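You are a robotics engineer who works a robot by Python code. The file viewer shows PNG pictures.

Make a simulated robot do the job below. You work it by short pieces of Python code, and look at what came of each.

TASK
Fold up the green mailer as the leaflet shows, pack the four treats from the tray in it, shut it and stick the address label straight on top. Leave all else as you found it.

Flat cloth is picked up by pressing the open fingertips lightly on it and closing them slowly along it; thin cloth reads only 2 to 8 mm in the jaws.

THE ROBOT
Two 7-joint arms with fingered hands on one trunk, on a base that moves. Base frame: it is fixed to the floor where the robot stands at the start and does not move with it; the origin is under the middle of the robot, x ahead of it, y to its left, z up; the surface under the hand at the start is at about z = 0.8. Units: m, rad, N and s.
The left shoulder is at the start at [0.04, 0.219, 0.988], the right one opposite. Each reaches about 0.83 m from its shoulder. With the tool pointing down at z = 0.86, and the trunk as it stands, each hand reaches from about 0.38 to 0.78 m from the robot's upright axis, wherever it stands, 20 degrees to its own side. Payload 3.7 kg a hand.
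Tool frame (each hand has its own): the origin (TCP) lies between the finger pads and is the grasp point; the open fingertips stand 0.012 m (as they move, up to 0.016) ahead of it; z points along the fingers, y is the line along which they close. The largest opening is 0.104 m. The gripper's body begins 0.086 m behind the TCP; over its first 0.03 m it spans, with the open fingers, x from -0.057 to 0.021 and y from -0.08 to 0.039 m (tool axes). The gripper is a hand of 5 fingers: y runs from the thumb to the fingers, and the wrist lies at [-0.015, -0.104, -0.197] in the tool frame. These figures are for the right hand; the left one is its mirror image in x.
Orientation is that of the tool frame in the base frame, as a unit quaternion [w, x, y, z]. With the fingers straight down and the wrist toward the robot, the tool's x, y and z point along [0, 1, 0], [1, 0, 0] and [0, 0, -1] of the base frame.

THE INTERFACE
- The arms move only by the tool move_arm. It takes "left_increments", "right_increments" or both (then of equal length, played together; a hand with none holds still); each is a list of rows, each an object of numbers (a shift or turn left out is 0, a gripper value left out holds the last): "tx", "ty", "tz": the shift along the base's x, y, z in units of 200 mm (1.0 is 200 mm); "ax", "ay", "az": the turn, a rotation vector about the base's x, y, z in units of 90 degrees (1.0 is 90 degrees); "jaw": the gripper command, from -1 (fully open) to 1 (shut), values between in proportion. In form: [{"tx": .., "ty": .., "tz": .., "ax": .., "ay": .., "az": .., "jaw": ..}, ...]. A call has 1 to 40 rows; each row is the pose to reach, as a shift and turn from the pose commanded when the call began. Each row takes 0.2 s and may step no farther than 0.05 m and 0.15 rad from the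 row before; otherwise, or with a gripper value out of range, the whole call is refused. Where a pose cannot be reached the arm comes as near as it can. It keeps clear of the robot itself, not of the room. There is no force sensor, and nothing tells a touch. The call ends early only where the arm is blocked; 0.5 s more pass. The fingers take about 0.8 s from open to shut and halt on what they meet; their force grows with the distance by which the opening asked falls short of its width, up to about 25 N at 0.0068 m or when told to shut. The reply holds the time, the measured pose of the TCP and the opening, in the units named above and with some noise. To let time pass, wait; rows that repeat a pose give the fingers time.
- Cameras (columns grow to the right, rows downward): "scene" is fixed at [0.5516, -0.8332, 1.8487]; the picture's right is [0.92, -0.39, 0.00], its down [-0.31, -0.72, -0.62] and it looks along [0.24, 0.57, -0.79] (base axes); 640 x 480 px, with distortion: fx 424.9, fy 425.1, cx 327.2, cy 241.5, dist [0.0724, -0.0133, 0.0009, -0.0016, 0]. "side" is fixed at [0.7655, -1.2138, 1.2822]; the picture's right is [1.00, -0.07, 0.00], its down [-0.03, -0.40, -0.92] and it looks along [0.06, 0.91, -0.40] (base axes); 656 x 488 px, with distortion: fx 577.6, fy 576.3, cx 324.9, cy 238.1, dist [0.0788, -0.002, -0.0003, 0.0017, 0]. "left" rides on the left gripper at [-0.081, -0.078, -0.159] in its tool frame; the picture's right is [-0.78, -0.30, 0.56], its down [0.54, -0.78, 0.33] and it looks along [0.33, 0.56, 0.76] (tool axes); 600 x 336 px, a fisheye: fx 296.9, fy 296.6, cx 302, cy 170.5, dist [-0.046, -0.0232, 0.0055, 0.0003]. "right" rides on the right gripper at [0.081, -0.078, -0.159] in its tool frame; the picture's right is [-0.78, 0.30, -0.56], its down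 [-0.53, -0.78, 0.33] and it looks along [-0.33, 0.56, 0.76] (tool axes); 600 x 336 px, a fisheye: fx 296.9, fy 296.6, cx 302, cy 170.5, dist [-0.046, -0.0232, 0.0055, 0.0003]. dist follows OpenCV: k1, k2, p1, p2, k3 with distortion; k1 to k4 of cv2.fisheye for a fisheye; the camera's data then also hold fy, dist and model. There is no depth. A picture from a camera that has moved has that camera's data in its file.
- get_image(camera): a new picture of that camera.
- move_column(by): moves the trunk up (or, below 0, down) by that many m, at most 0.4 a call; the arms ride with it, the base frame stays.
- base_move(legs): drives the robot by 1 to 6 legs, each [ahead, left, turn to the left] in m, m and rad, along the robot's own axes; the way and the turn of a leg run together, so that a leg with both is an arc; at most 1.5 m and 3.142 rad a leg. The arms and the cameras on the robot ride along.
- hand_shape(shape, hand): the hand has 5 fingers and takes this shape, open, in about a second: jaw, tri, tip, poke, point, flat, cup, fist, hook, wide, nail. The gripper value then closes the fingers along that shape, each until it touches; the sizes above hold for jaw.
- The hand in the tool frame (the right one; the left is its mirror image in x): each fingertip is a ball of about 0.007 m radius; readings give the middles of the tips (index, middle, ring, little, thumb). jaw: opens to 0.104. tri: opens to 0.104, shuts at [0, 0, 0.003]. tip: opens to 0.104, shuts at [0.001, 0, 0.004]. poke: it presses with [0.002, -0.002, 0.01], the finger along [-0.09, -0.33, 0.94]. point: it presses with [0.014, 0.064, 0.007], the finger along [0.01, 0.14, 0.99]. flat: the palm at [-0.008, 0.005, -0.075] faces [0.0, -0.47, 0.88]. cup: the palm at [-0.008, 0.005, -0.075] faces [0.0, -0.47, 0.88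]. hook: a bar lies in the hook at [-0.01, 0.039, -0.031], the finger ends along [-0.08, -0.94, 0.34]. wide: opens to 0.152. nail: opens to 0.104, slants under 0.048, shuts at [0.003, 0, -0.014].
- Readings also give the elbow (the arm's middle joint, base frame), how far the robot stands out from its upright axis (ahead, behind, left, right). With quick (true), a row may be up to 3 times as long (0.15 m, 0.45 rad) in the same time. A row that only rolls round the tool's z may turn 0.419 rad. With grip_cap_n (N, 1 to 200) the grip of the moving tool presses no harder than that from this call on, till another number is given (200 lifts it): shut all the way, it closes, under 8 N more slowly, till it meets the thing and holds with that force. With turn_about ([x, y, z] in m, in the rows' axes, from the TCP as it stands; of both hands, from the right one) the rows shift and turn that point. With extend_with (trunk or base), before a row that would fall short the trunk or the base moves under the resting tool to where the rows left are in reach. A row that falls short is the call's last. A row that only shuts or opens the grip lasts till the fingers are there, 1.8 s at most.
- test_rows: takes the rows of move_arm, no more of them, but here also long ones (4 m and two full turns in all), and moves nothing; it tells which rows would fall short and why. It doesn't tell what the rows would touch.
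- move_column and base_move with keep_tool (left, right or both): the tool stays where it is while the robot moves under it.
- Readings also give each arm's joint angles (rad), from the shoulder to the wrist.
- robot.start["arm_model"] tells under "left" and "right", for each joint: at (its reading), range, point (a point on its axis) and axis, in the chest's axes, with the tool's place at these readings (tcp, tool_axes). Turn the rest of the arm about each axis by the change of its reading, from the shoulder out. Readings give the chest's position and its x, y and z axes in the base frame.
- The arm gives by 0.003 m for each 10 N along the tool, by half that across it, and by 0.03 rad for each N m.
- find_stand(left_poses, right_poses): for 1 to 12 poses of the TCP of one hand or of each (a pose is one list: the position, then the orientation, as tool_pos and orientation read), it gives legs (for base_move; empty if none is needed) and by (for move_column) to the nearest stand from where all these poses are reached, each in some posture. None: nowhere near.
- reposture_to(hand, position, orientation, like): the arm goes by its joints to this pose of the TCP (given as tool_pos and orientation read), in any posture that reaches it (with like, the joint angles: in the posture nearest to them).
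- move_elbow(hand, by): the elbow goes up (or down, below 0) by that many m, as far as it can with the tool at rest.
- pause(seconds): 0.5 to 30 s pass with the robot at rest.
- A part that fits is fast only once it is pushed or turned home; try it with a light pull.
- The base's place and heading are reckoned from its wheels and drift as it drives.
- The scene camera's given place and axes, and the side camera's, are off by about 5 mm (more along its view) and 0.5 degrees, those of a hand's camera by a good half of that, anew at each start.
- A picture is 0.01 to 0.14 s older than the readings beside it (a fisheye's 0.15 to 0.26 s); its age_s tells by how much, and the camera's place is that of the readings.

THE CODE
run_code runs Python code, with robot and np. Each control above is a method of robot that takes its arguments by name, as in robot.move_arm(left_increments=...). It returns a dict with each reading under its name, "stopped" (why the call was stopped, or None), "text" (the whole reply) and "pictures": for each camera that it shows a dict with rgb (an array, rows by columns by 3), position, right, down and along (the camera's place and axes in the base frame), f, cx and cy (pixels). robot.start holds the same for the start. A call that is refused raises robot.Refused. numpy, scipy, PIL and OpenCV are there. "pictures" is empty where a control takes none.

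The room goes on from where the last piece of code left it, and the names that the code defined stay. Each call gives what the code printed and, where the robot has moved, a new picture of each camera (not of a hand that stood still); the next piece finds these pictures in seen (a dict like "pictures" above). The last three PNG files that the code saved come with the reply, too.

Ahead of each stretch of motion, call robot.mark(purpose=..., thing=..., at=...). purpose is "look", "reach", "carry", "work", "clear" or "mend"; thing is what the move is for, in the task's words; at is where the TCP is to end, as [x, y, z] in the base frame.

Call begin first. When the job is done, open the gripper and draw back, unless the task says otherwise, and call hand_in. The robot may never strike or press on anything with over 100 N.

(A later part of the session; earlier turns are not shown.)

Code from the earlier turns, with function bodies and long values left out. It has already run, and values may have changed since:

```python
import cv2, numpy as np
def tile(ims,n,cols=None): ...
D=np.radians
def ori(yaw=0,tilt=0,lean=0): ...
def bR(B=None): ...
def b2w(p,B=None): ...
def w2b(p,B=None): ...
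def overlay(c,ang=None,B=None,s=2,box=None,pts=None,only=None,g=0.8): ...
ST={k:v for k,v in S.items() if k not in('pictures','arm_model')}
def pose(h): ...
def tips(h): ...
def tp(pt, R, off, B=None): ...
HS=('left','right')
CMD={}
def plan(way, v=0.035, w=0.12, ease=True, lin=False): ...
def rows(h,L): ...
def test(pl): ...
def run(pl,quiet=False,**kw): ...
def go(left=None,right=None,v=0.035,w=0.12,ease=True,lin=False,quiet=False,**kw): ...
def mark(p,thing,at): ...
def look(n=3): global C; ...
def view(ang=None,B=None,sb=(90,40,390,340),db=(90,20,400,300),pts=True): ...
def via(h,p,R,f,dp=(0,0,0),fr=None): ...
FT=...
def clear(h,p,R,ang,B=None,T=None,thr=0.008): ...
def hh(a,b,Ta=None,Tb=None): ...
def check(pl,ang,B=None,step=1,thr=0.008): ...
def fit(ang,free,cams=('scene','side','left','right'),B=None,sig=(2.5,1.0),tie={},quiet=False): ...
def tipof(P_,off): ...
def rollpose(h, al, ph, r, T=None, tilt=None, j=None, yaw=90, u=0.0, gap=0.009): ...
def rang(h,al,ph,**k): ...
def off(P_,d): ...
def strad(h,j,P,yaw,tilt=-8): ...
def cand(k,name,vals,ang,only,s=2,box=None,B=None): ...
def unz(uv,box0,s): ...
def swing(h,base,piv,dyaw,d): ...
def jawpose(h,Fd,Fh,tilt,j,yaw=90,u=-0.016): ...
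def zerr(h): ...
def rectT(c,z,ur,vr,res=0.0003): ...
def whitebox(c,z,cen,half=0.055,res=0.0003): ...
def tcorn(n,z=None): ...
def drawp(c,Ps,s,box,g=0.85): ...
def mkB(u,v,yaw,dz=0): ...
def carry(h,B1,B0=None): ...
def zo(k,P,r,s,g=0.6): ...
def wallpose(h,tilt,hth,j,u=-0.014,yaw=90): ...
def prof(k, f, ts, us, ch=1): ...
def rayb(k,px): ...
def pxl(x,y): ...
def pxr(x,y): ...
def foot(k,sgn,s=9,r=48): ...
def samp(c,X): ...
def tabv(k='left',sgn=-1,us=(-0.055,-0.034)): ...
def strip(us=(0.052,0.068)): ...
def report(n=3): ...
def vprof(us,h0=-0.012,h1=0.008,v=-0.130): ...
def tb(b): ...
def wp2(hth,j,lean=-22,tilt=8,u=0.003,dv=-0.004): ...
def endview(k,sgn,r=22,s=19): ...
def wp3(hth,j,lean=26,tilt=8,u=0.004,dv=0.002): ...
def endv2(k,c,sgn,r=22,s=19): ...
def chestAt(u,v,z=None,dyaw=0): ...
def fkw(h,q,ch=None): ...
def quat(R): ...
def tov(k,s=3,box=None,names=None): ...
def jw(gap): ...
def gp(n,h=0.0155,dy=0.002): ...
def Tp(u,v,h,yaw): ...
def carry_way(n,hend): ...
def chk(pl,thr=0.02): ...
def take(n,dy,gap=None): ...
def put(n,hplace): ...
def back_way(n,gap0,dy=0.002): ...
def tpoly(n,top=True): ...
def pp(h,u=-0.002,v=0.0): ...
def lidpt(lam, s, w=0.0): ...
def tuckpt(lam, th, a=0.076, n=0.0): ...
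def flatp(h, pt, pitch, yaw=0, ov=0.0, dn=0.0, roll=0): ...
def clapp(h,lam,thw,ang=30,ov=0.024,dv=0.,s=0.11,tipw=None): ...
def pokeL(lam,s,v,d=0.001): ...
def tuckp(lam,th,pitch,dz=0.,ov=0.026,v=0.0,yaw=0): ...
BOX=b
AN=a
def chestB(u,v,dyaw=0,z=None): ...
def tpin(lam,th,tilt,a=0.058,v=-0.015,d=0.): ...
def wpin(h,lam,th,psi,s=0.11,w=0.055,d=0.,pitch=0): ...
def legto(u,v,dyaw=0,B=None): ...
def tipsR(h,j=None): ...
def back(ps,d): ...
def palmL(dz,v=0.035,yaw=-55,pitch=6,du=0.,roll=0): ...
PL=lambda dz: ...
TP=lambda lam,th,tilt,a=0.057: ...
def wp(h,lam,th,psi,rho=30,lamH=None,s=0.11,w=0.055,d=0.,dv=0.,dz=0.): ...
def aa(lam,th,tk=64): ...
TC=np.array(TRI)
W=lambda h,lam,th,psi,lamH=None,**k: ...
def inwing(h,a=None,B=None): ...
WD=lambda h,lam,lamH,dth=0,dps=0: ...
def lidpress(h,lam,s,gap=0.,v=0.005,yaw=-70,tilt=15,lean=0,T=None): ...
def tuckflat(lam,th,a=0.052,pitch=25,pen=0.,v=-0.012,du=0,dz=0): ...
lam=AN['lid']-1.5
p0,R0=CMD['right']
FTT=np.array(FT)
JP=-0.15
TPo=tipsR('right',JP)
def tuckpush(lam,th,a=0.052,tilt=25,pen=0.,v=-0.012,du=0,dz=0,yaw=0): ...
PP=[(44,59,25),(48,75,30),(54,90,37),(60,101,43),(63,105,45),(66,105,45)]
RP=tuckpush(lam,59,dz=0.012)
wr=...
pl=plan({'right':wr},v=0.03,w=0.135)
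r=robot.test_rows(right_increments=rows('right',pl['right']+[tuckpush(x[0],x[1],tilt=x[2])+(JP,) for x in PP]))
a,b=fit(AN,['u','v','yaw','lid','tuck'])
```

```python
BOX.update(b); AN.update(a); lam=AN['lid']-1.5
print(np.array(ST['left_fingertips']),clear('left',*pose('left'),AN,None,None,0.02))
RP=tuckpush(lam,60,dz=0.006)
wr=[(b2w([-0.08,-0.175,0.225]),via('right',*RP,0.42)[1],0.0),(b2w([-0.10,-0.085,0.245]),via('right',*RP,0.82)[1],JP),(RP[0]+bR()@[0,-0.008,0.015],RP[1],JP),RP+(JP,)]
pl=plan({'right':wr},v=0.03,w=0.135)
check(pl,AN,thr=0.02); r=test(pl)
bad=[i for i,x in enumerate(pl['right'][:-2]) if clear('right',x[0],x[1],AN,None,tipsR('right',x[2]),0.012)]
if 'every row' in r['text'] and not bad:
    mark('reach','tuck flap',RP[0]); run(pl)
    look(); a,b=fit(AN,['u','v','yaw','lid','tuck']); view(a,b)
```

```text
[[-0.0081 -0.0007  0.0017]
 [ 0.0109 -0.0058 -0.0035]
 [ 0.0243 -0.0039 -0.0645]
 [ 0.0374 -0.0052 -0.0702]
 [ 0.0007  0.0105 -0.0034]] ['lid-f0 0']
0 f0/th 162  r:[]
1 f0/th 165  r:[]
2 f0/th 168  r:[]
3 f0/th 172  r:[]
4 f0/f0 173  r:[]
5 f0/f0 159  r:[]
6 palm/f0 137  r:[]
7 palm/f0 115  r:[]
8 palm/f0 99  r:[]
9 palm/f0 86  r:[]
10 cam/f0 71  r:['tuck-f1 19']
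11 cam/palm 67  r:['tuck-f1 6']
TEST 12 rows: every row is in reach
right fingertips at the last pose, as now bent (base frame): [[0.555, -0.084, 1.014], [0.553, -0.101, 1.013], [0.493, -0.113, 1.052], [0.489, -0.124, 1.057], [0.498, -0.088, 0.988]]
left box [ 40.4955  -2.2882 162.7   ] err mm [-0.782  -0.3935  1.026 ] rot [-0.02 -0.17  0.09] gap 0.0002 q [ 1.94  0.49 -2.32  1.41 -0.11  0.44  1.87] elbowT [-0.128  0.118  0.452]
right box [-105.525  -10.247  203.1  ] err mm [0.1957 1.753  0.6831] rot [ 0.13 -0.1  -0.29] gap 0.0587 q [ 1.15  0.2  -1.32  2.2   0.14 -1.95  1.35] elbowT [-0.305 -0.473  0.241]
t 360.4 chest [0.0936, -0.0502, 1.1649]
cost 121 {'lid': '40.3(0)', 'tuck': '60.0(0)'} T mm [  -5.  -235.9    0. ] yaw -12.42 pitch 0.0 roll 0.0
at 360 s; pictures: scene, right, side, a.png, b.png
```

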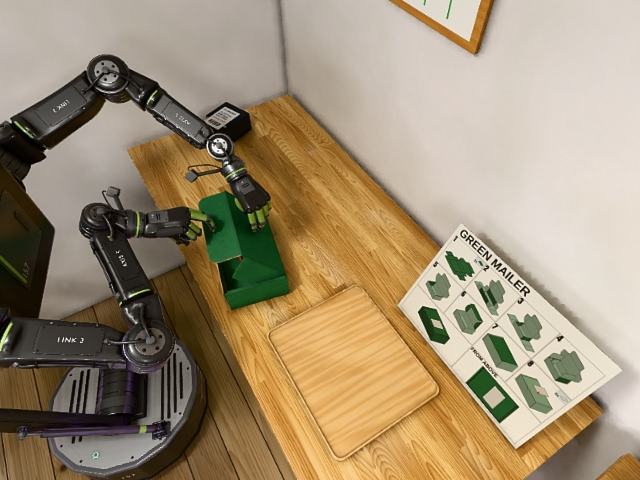

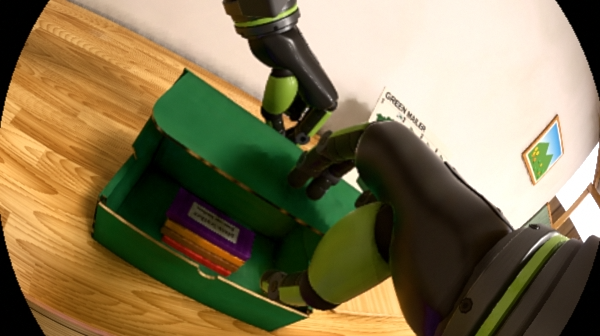

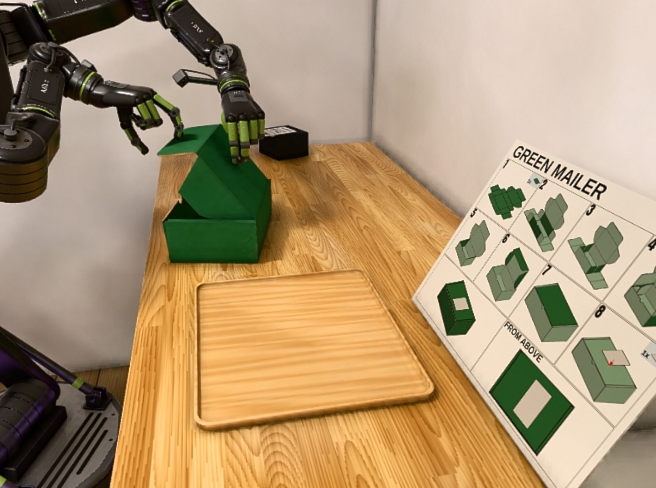

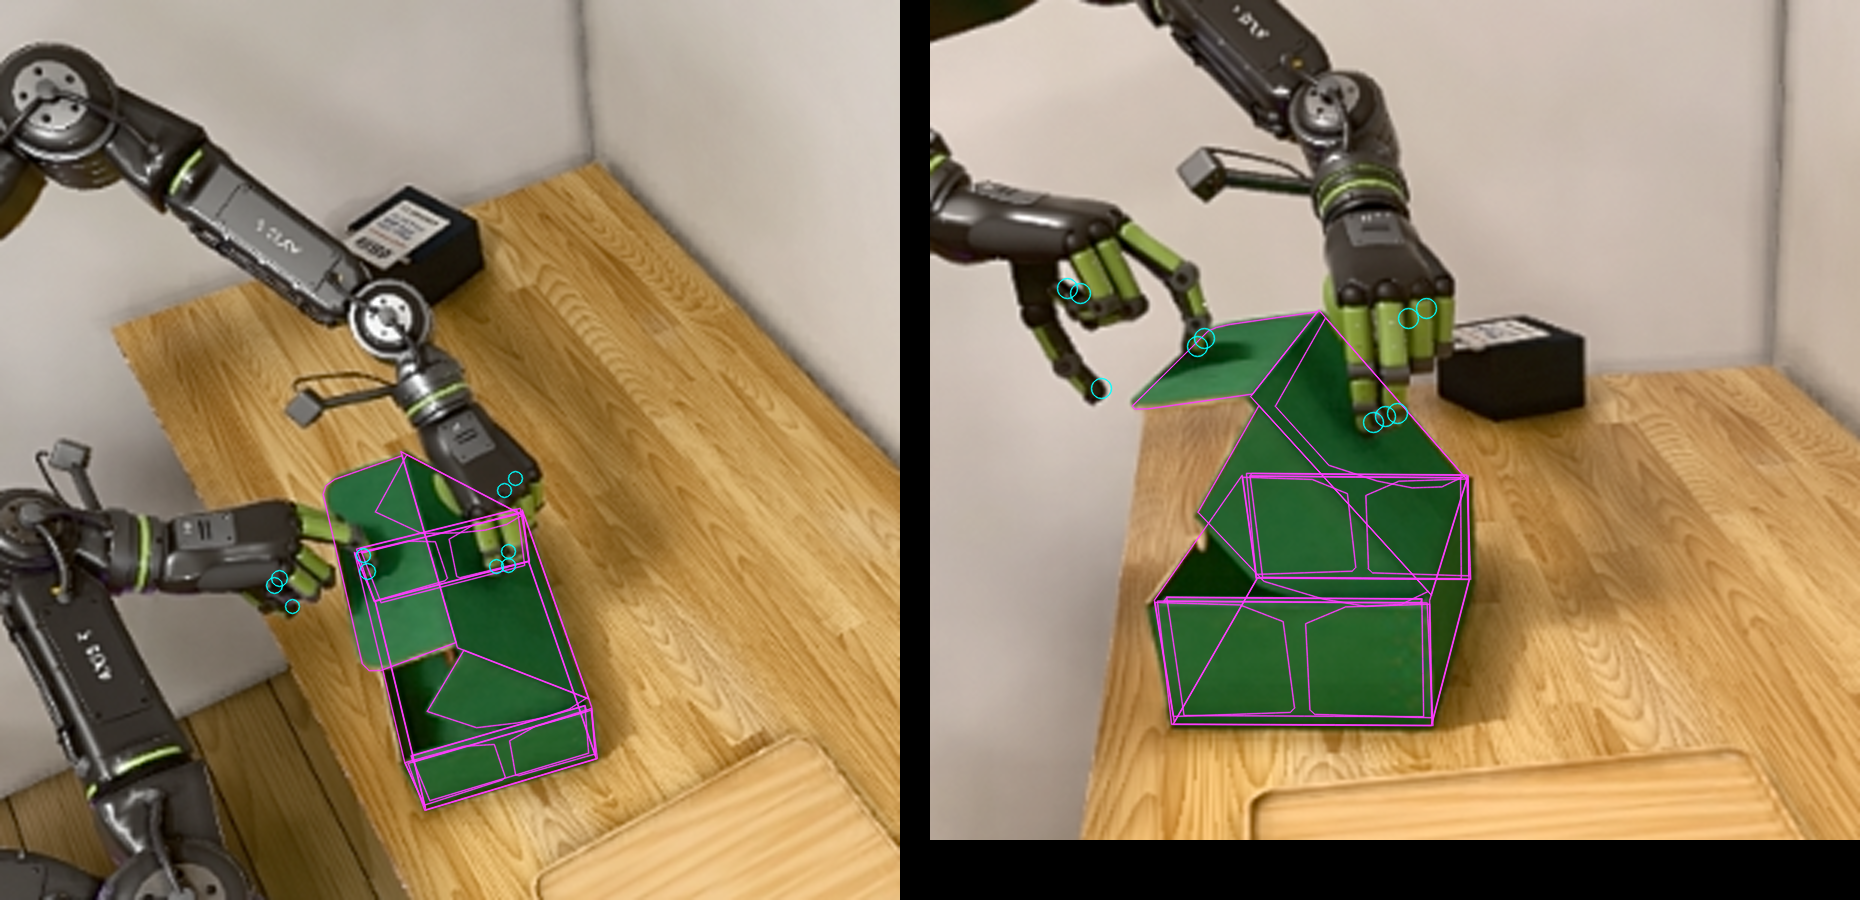

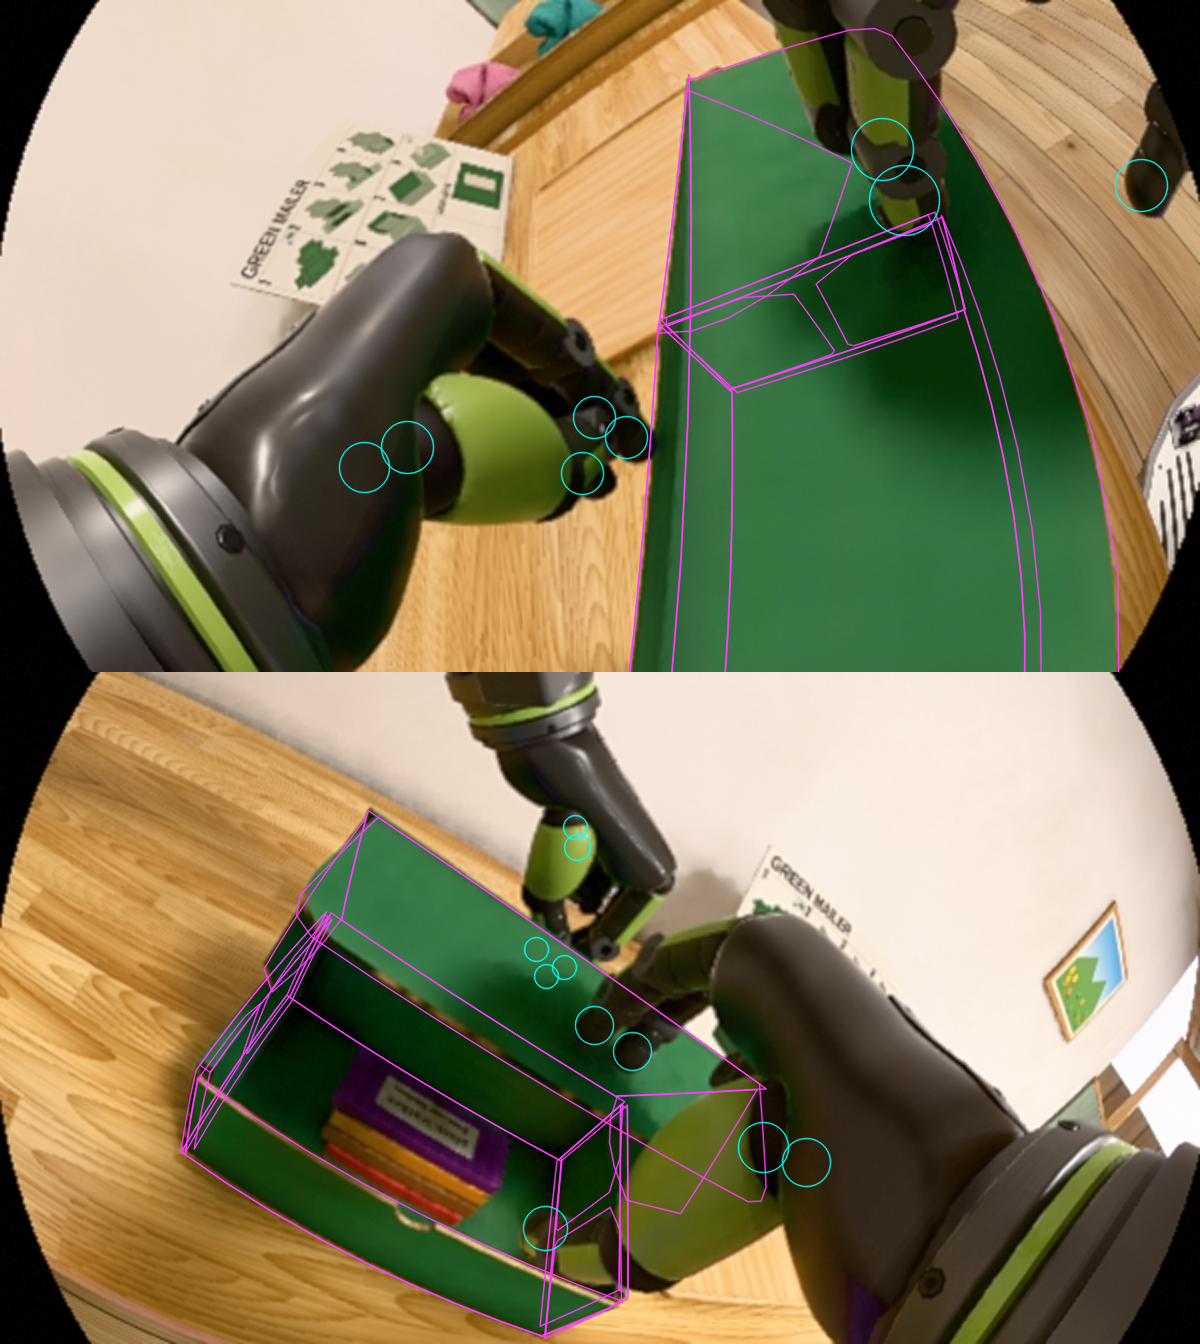

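```python
BOX.update(b); AN.update(a)
JL=0.85; TL=tipsR('left',JL)
LPs=lambda lam,s,gap=0.:lidpress('left',lam,s,gap,v=0.0,yaw=-75,tilt=7,T=TL)+(JL,)
wl=[(CMD['left'][0],CMD['left'][1],0.95),LPs(47,0.088,0.004),LPs(55,0.085,0.0)]
wr=[tuckpush(41,62,tilt=26,v=-0.008),tuckpush(47,73,tilt=30,v=-0.008),tuckpush(55,91,tilt=38,v=-0.008)]
pl=plan({'left':wl,'right':wr},v=0.014,w=0.1); r=test(pl)
if 'every row' in r['text']:
    mark('work','tuck the flap in and shut the lid',wr[-1][0]); run(pl)
    for h in HS: print(h,np.array(ST[h+'_fingertips'])[[0,1,4]])
    look(); a,b=fit({**AN,'lid':57,'tuck':88},['u','v','yaw','lid','tuck']); view(a,b)
```

```text
TEST 8 rows: every row is in reach
left fingertips at the last pose, as now bent (base frame): [[0.643, -0.103, 0.944], [0.658, -0.093, 0.948], [0.672, -0.085, 1.01], [0.683, -0.081, 1.015], [0.653, -0.111, 0.95]]
right fingertips at the last pose, as now bent (base frame): [[0.545, -0.08, 0.938], [0.544, -0.097, 0.938], [0.473, -0.109, 0.958], [0.467, -0.119, 0.963], [0.486, -0.084, 0.893]]
left box [ 19.0983 -12.8183 144.8   ] err mm [-2.5503 -0.8669  0.617 ] rot [0.19 0.13 0.08] gap 0.0024 q [ 1.95  0.42 -2.33  1.41 -0.34  0.48  2.12] elbowT [-0.123  0.095  0.459]
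right box [-119.3387   -7.2887  118.    ] err mm [-3.1971  0.7113  0.9927] rot [ 0.43 -0.06  0.08] gap 0.0588 q [ 1.02  0.25 -1.71  2.16 -0.35 -1.83  1.57] elbowT [-0.335 -0.483  0.199]
t 362.4 chest [0.091, -0.05, 1.1637]
left [[-0.0082  0.0005  0.0011]
 [ 0.0094 -0.0053 -0.0044]
 [-0.0001  0.0096 -0.0044]]
right [[ 0.0094  0.0358  0.0035]
 [-0.0089  0.0359  0.0043]
 [ 0.0001 -0.0381  0.0034]]
cost 72 {'lid': '59.1(0)', 'tuck': '85.7(0)'} T mm [  -4.  -235.9    0. ] yaw -12.67 pitch 0.0 roll 0.0
at 362 s; pictures: scene, right, left, side, a.png, b.png
```

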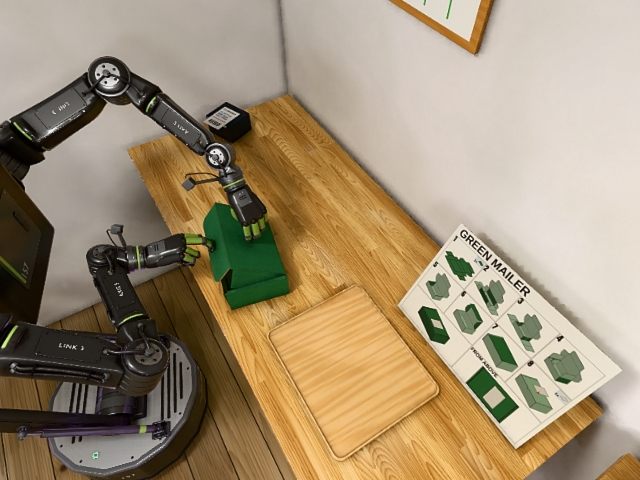

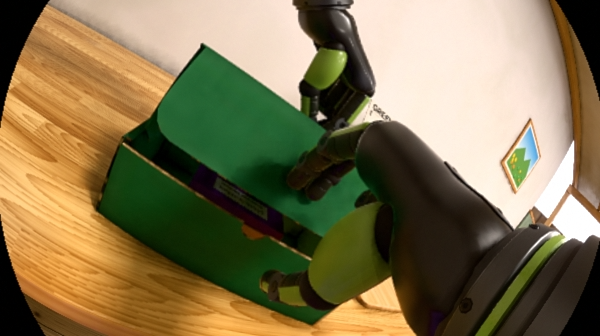

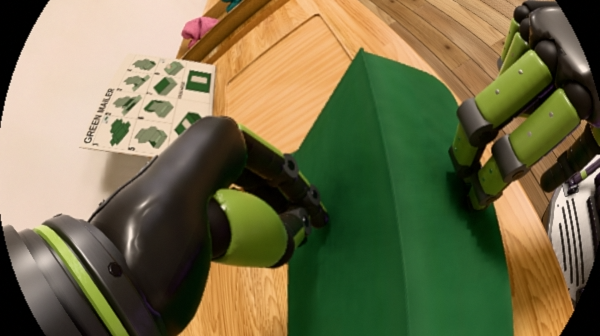

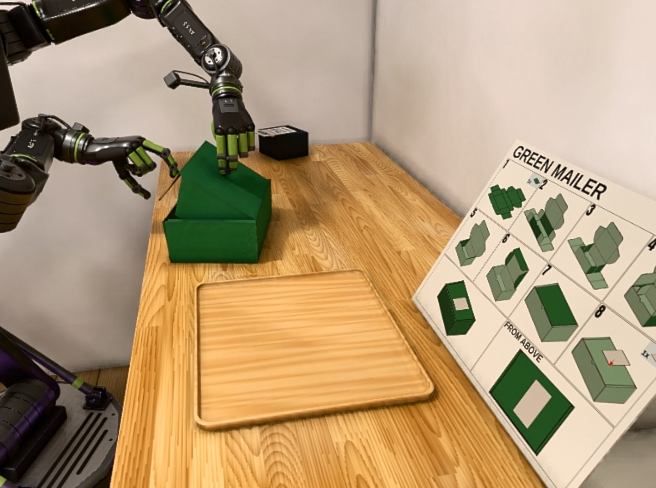

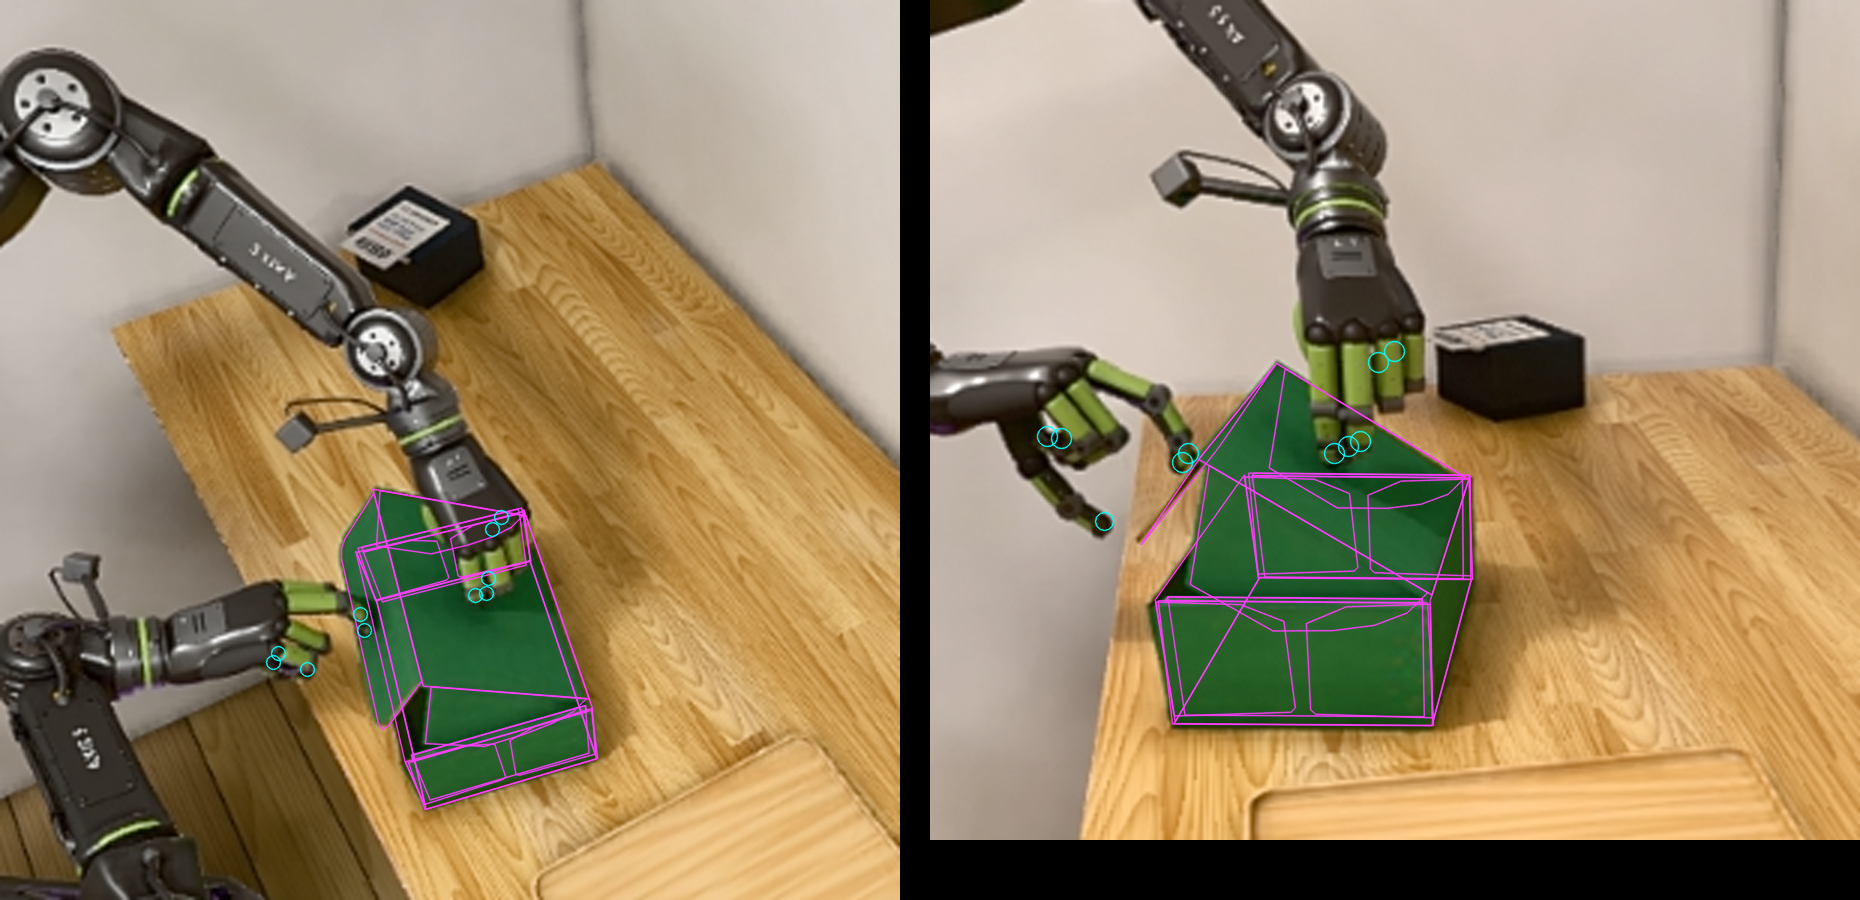

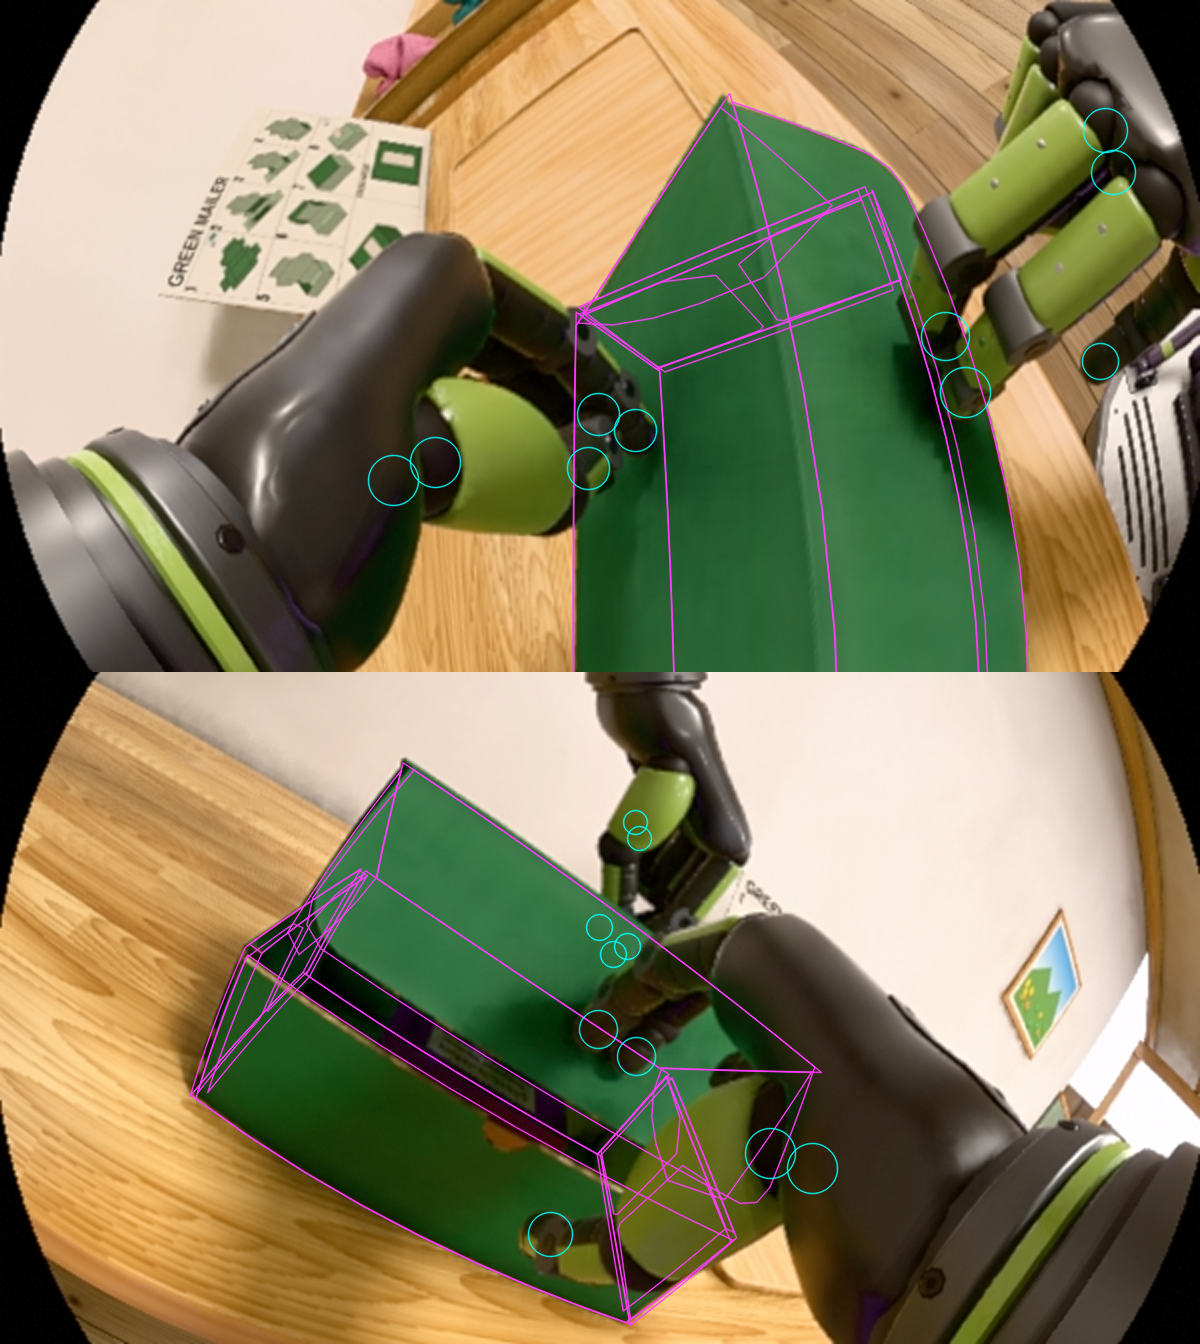

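```python
BOX.update(b); AN.update(a)
TL=tipsR('left'); print(clear('left',*pose('left'),AN,None,None,0.02))
P_=w2b(tips('right')[:2].mean(0)); d=P_[[0,2]]-lidpt(57.6,0.16); t=D(57.6+85.7); print('right finger a,n',d@[-np.sin(t),np.cos(t)],d@[np.cos(t),np.sin(t)])
LPs=lambda lam,s,gap=0.:lidpress('left',lam,s,gap,v=0.0,yaw=-75,tilt=7,T=TL)+(JL,)
wl=[LPs(58.3,0.083,0.0),LPs(60.5,0.082,0.0)]
wr=[tuckpush(57.8,94,tilt=40,v=-0.008,pen=0.004),tuckpush(60.5,104,tilt=44,v=-0.008,pen=0.004)]
pl=plan({'left':wl,'right':wr},v=0.007,w=0.1); r=test(pl)
if 'every row' in r['text']:
    mark('work','tuck the flap in and shut the lid',wr[-1][0]); run(pl)
    for h in HS: print(h,np.array(ST[h+'_fingertips'])[[0,1,4]])
    look(); a,b=fit({**AN,'lid':62,'tuck':103},['u','v','yaw','lid','tuck']); view(a,b); print(tuckpt(a['lid']-1.5,a['tuck']))
```

```text
['lid-f0 3']
right finger a,n 0.04876394278496704 0.010704416117945035
TEST 6 rows: every row is in reach
left fingertips at the last pose, as now bent (base frame): [[0.646, -0.089, 0.934], [0.662, -0.079, 0.938], [0.675, -0.069, 0.99], [0.686, -0.065, 0.995], [0.655, -0.095, 0.94]]
right fingertips at the last pose, as now bent (base frame): [[0.556, -0.08, 0.914], [0.555, -0.097, 0.914], [0.482, -0.108, 0.927], [0.475, -0.119, 0.931], [0.502, -0.084, 0.864]]
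left box [ 22.5991   1.9462 133.9   ] err mm [-1.1737 -0.785   1.0924] rot [0.19 0.13 0.34] gap 0.0024 q [ 1.92  0.45 -2.33  1.41 -0.35  0.49  2.08] elbowT [-0.123  0.107  0.45 ]
right box [-107.8613   -7.4819   92.3   ] err mm [-3.7286  0.5181  2.0754] rot [ 0.36 -0.37 -0.01] gap 0.0597 q [ 0.99  0.25 -1.81  2.05 -0.51 -1.78  1.66] elbowT [-0.338 -0.48   0.188]
t 364.1 chest [0.0908, -0.0499, 1.1632]
left [[-0.0077  0.0025  0.0011]
 [ 0.0094 -0.0053 -0.0044]
 [-0.0001  0.0096 -0.0044]]
right [[ 0.0073  0.0363  0.0036]
 [-0.0096  0.0367  0.0038]
 [ 0.0001 -0.0381  0.0034]]
cost 63 {'lid': '64.9(0)', 'tuck': '104.3(1)'} T mm [  -1.8 -235.6    0. ] yaw -12.68 pitch 0.0 roll 0.0
[-0.0761  0.0815]
at 364 s; pictures: scene, right, left, side, a.png, b.png
```

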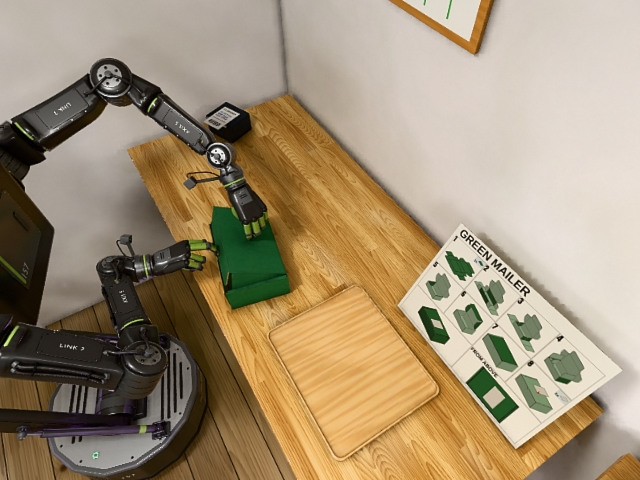

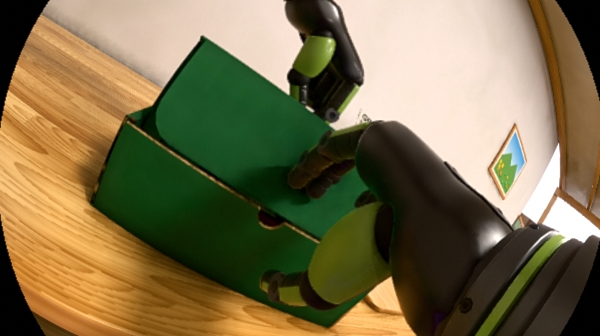

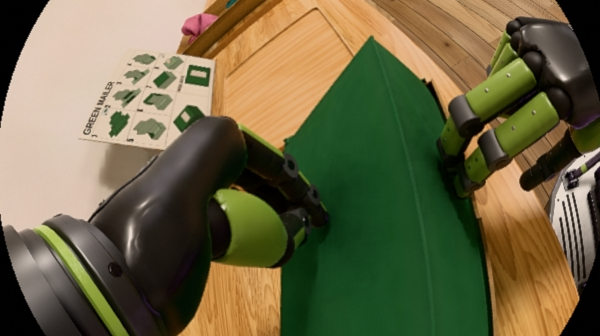

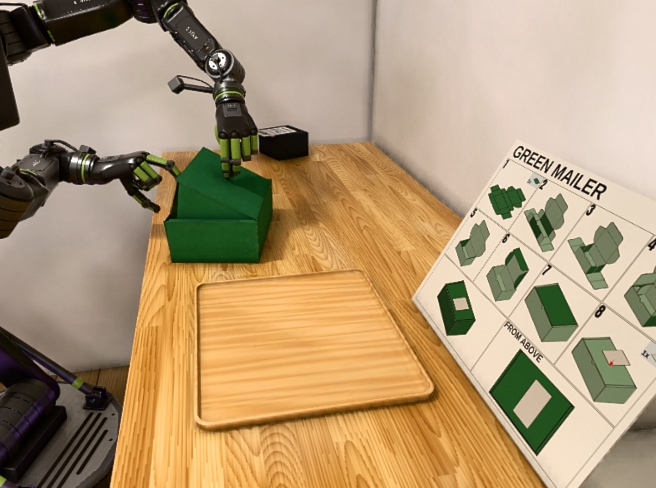

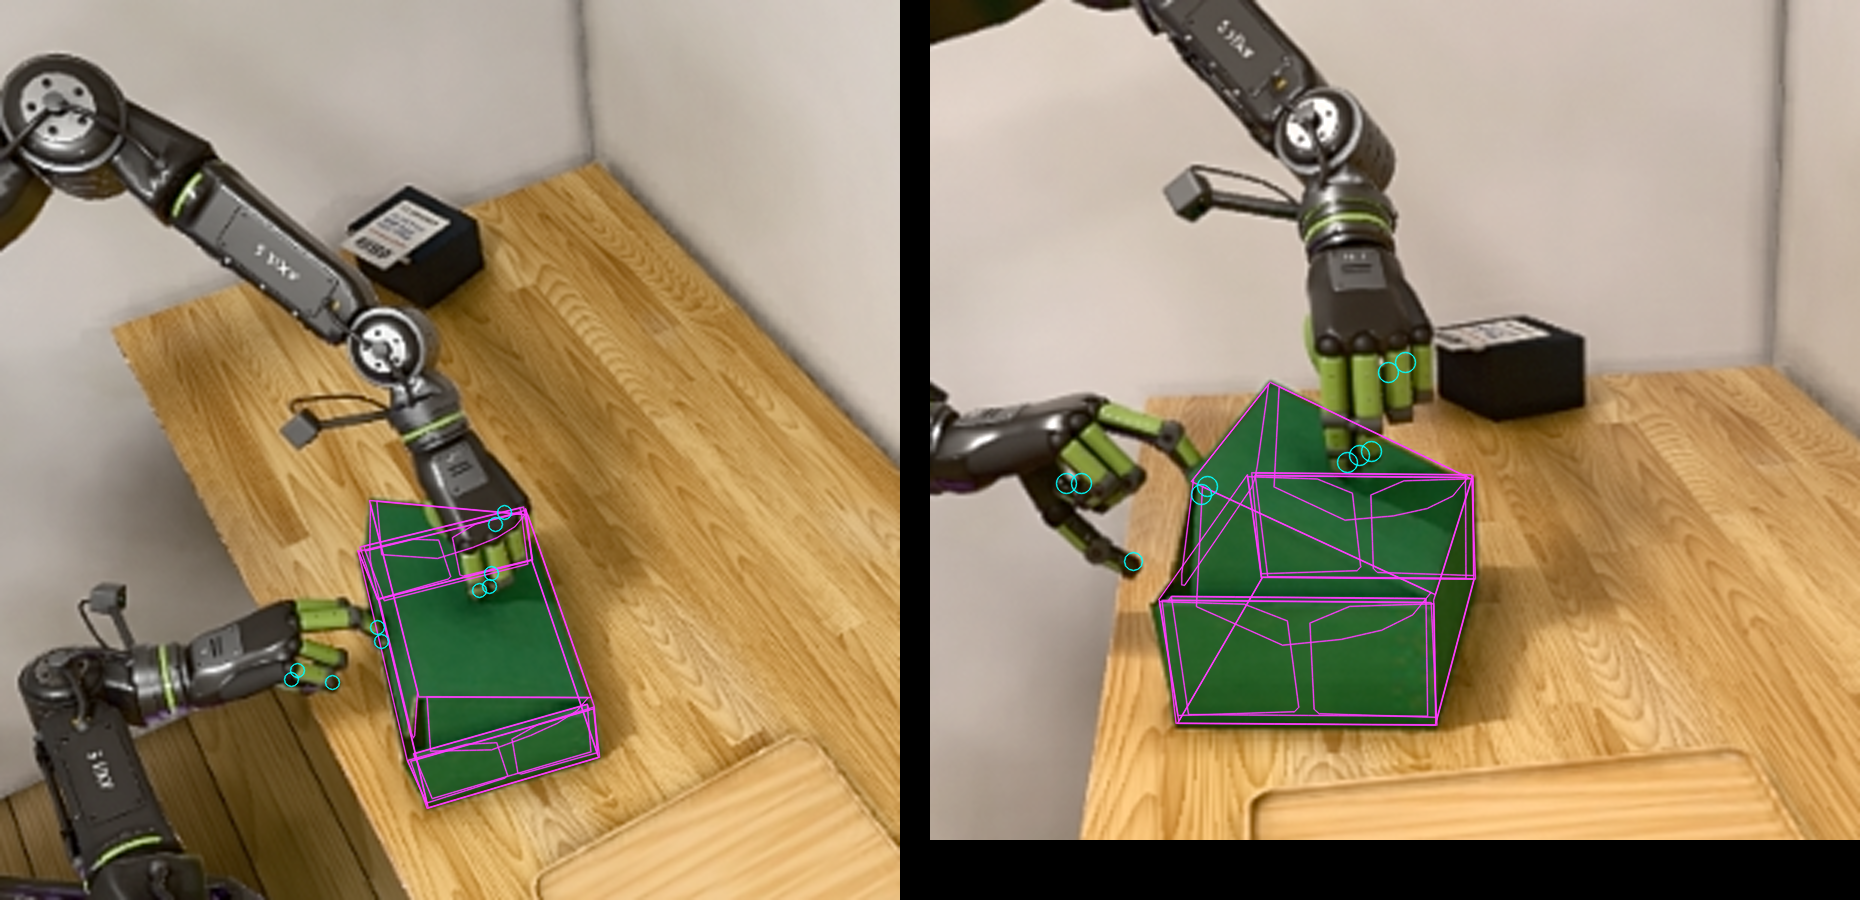

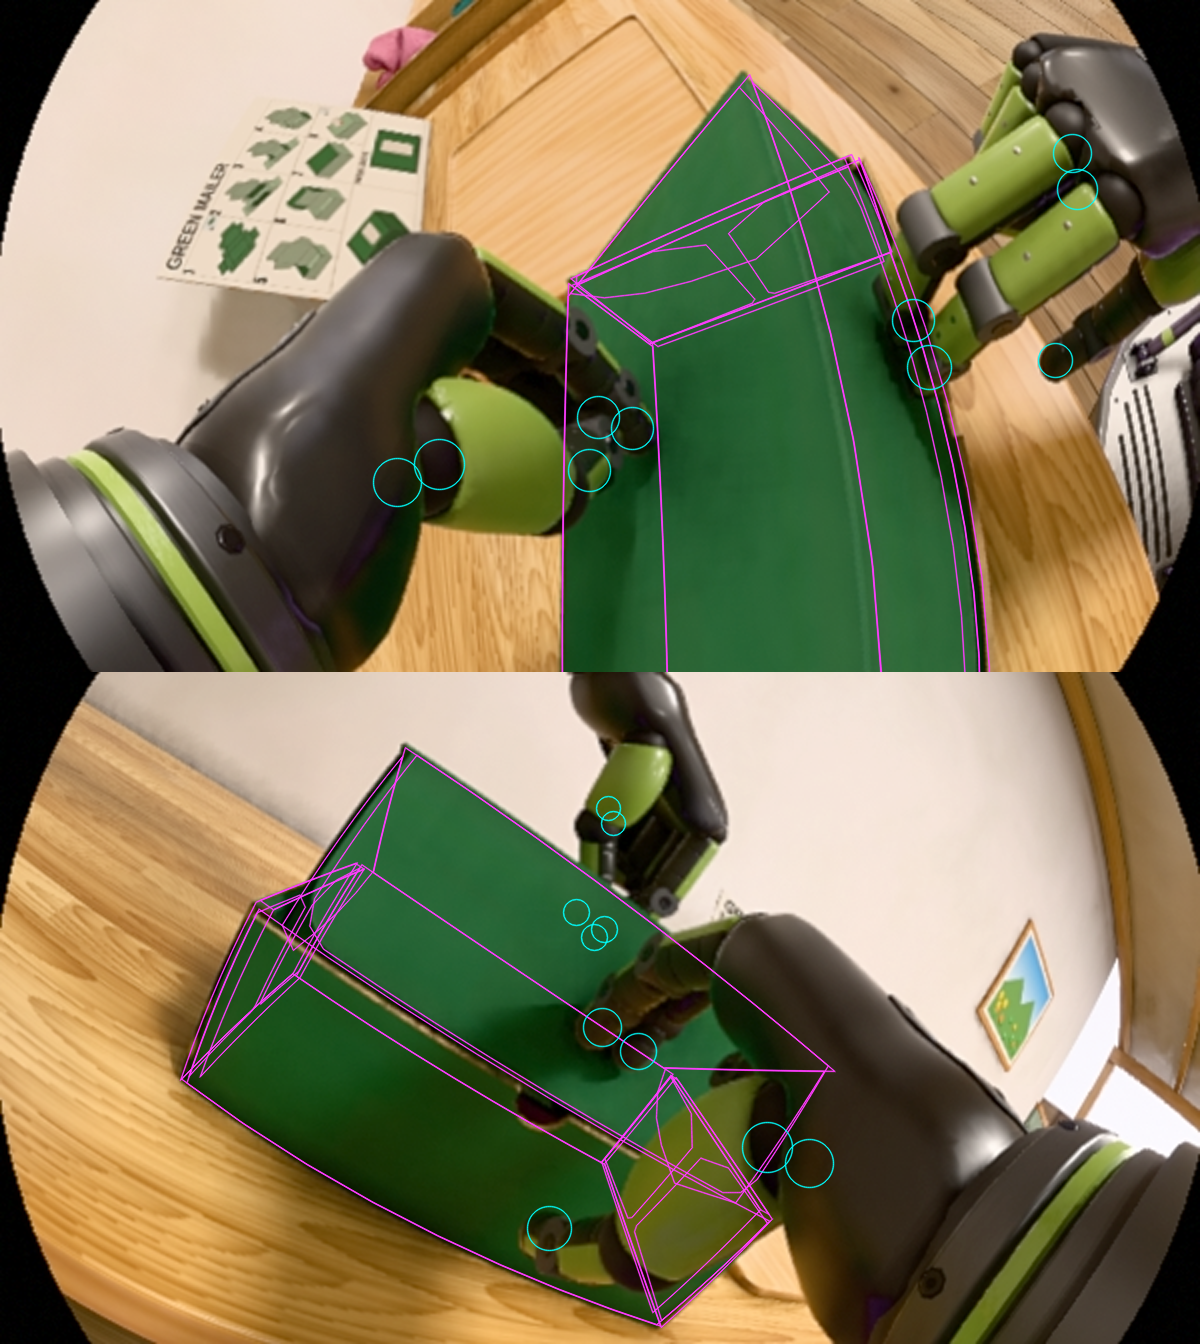

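```python
wl=[LPs(65,0.082,0.0)]
wr=[tuckpush(64.3,103.5,tilt=45,v=-0.008,pen=0.004)]
pl=plan({'left':wl,'right':wr},v=0.006,w=0.1); r=test(pl)
if 'every row' in r['text']:
    mark('work','tuck the flap in and shut the lid',wr[-1][0]); run(pl)
    look(); a,b=fit({**AN,'lid':69,'tuck':103},['u','v','yaw','lid','tuck']); print(tuckpt(a['lid']-1.5,a['tuck']))
    tile([overlay(C['side'],None,s=6,box=(140,130,300,275),g=0.55),overlay(C['right'],None,s=3,box=(70,20,400,336),g=0.55)],'a.png')
```

```text
TEST 2 rows: every row is in reach
left fingertips at the last pose, as now bent (base frame): [[0.643, -0.09, 0.929], [0.659, -0.079, 0.933], [0.672, -0.068, 0.984], [0.682, -0.065, 0.99], [0.652, -0.095, 0.934]]
right fingertips at the last pose, as now bent (base frame): [[0.555, -0.081, 0.905], [0.553, -0.098, 0.905], [0.479, -0.108, 0.915], [0.473, -0.119, 0.919], [0.5, -0.084, 0.852]]
left box [ 18.902    1.7679 128.    ] err mm [-1.3293 -0.9632  0.6108] rot [0.05 0.23 0.33] gap 0.0024 q [ 1.92  0.46 -2.33  1.42 -0.35  0.47  2.08] elbowT [-0.123  0.107  0.447]
right box [-107.1858   -7.1301   80.7   ] err mm [-1.4006  0.8699  1.3634] rot [ 0.09 -0.11 -0.13] gap 0.0597 q [ 0.97  0.25 -1.84  2.02 -0.55 -1.77  1.68] elbowT [-0.342 -0.479  0.182]
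t 365.0 chest [0.0911, -0.0501, 1.1632]
cost 62 {'lid': '69.2(0)', 'tuck': '104.8(1)'} T mm [  -1.2 -236.6    0. ] yaw -12.56 pitch 0.0 roll 0.0
[-0.0748  0.0694]
at 365 s; pictures: scene, right, left, side, a.png
```

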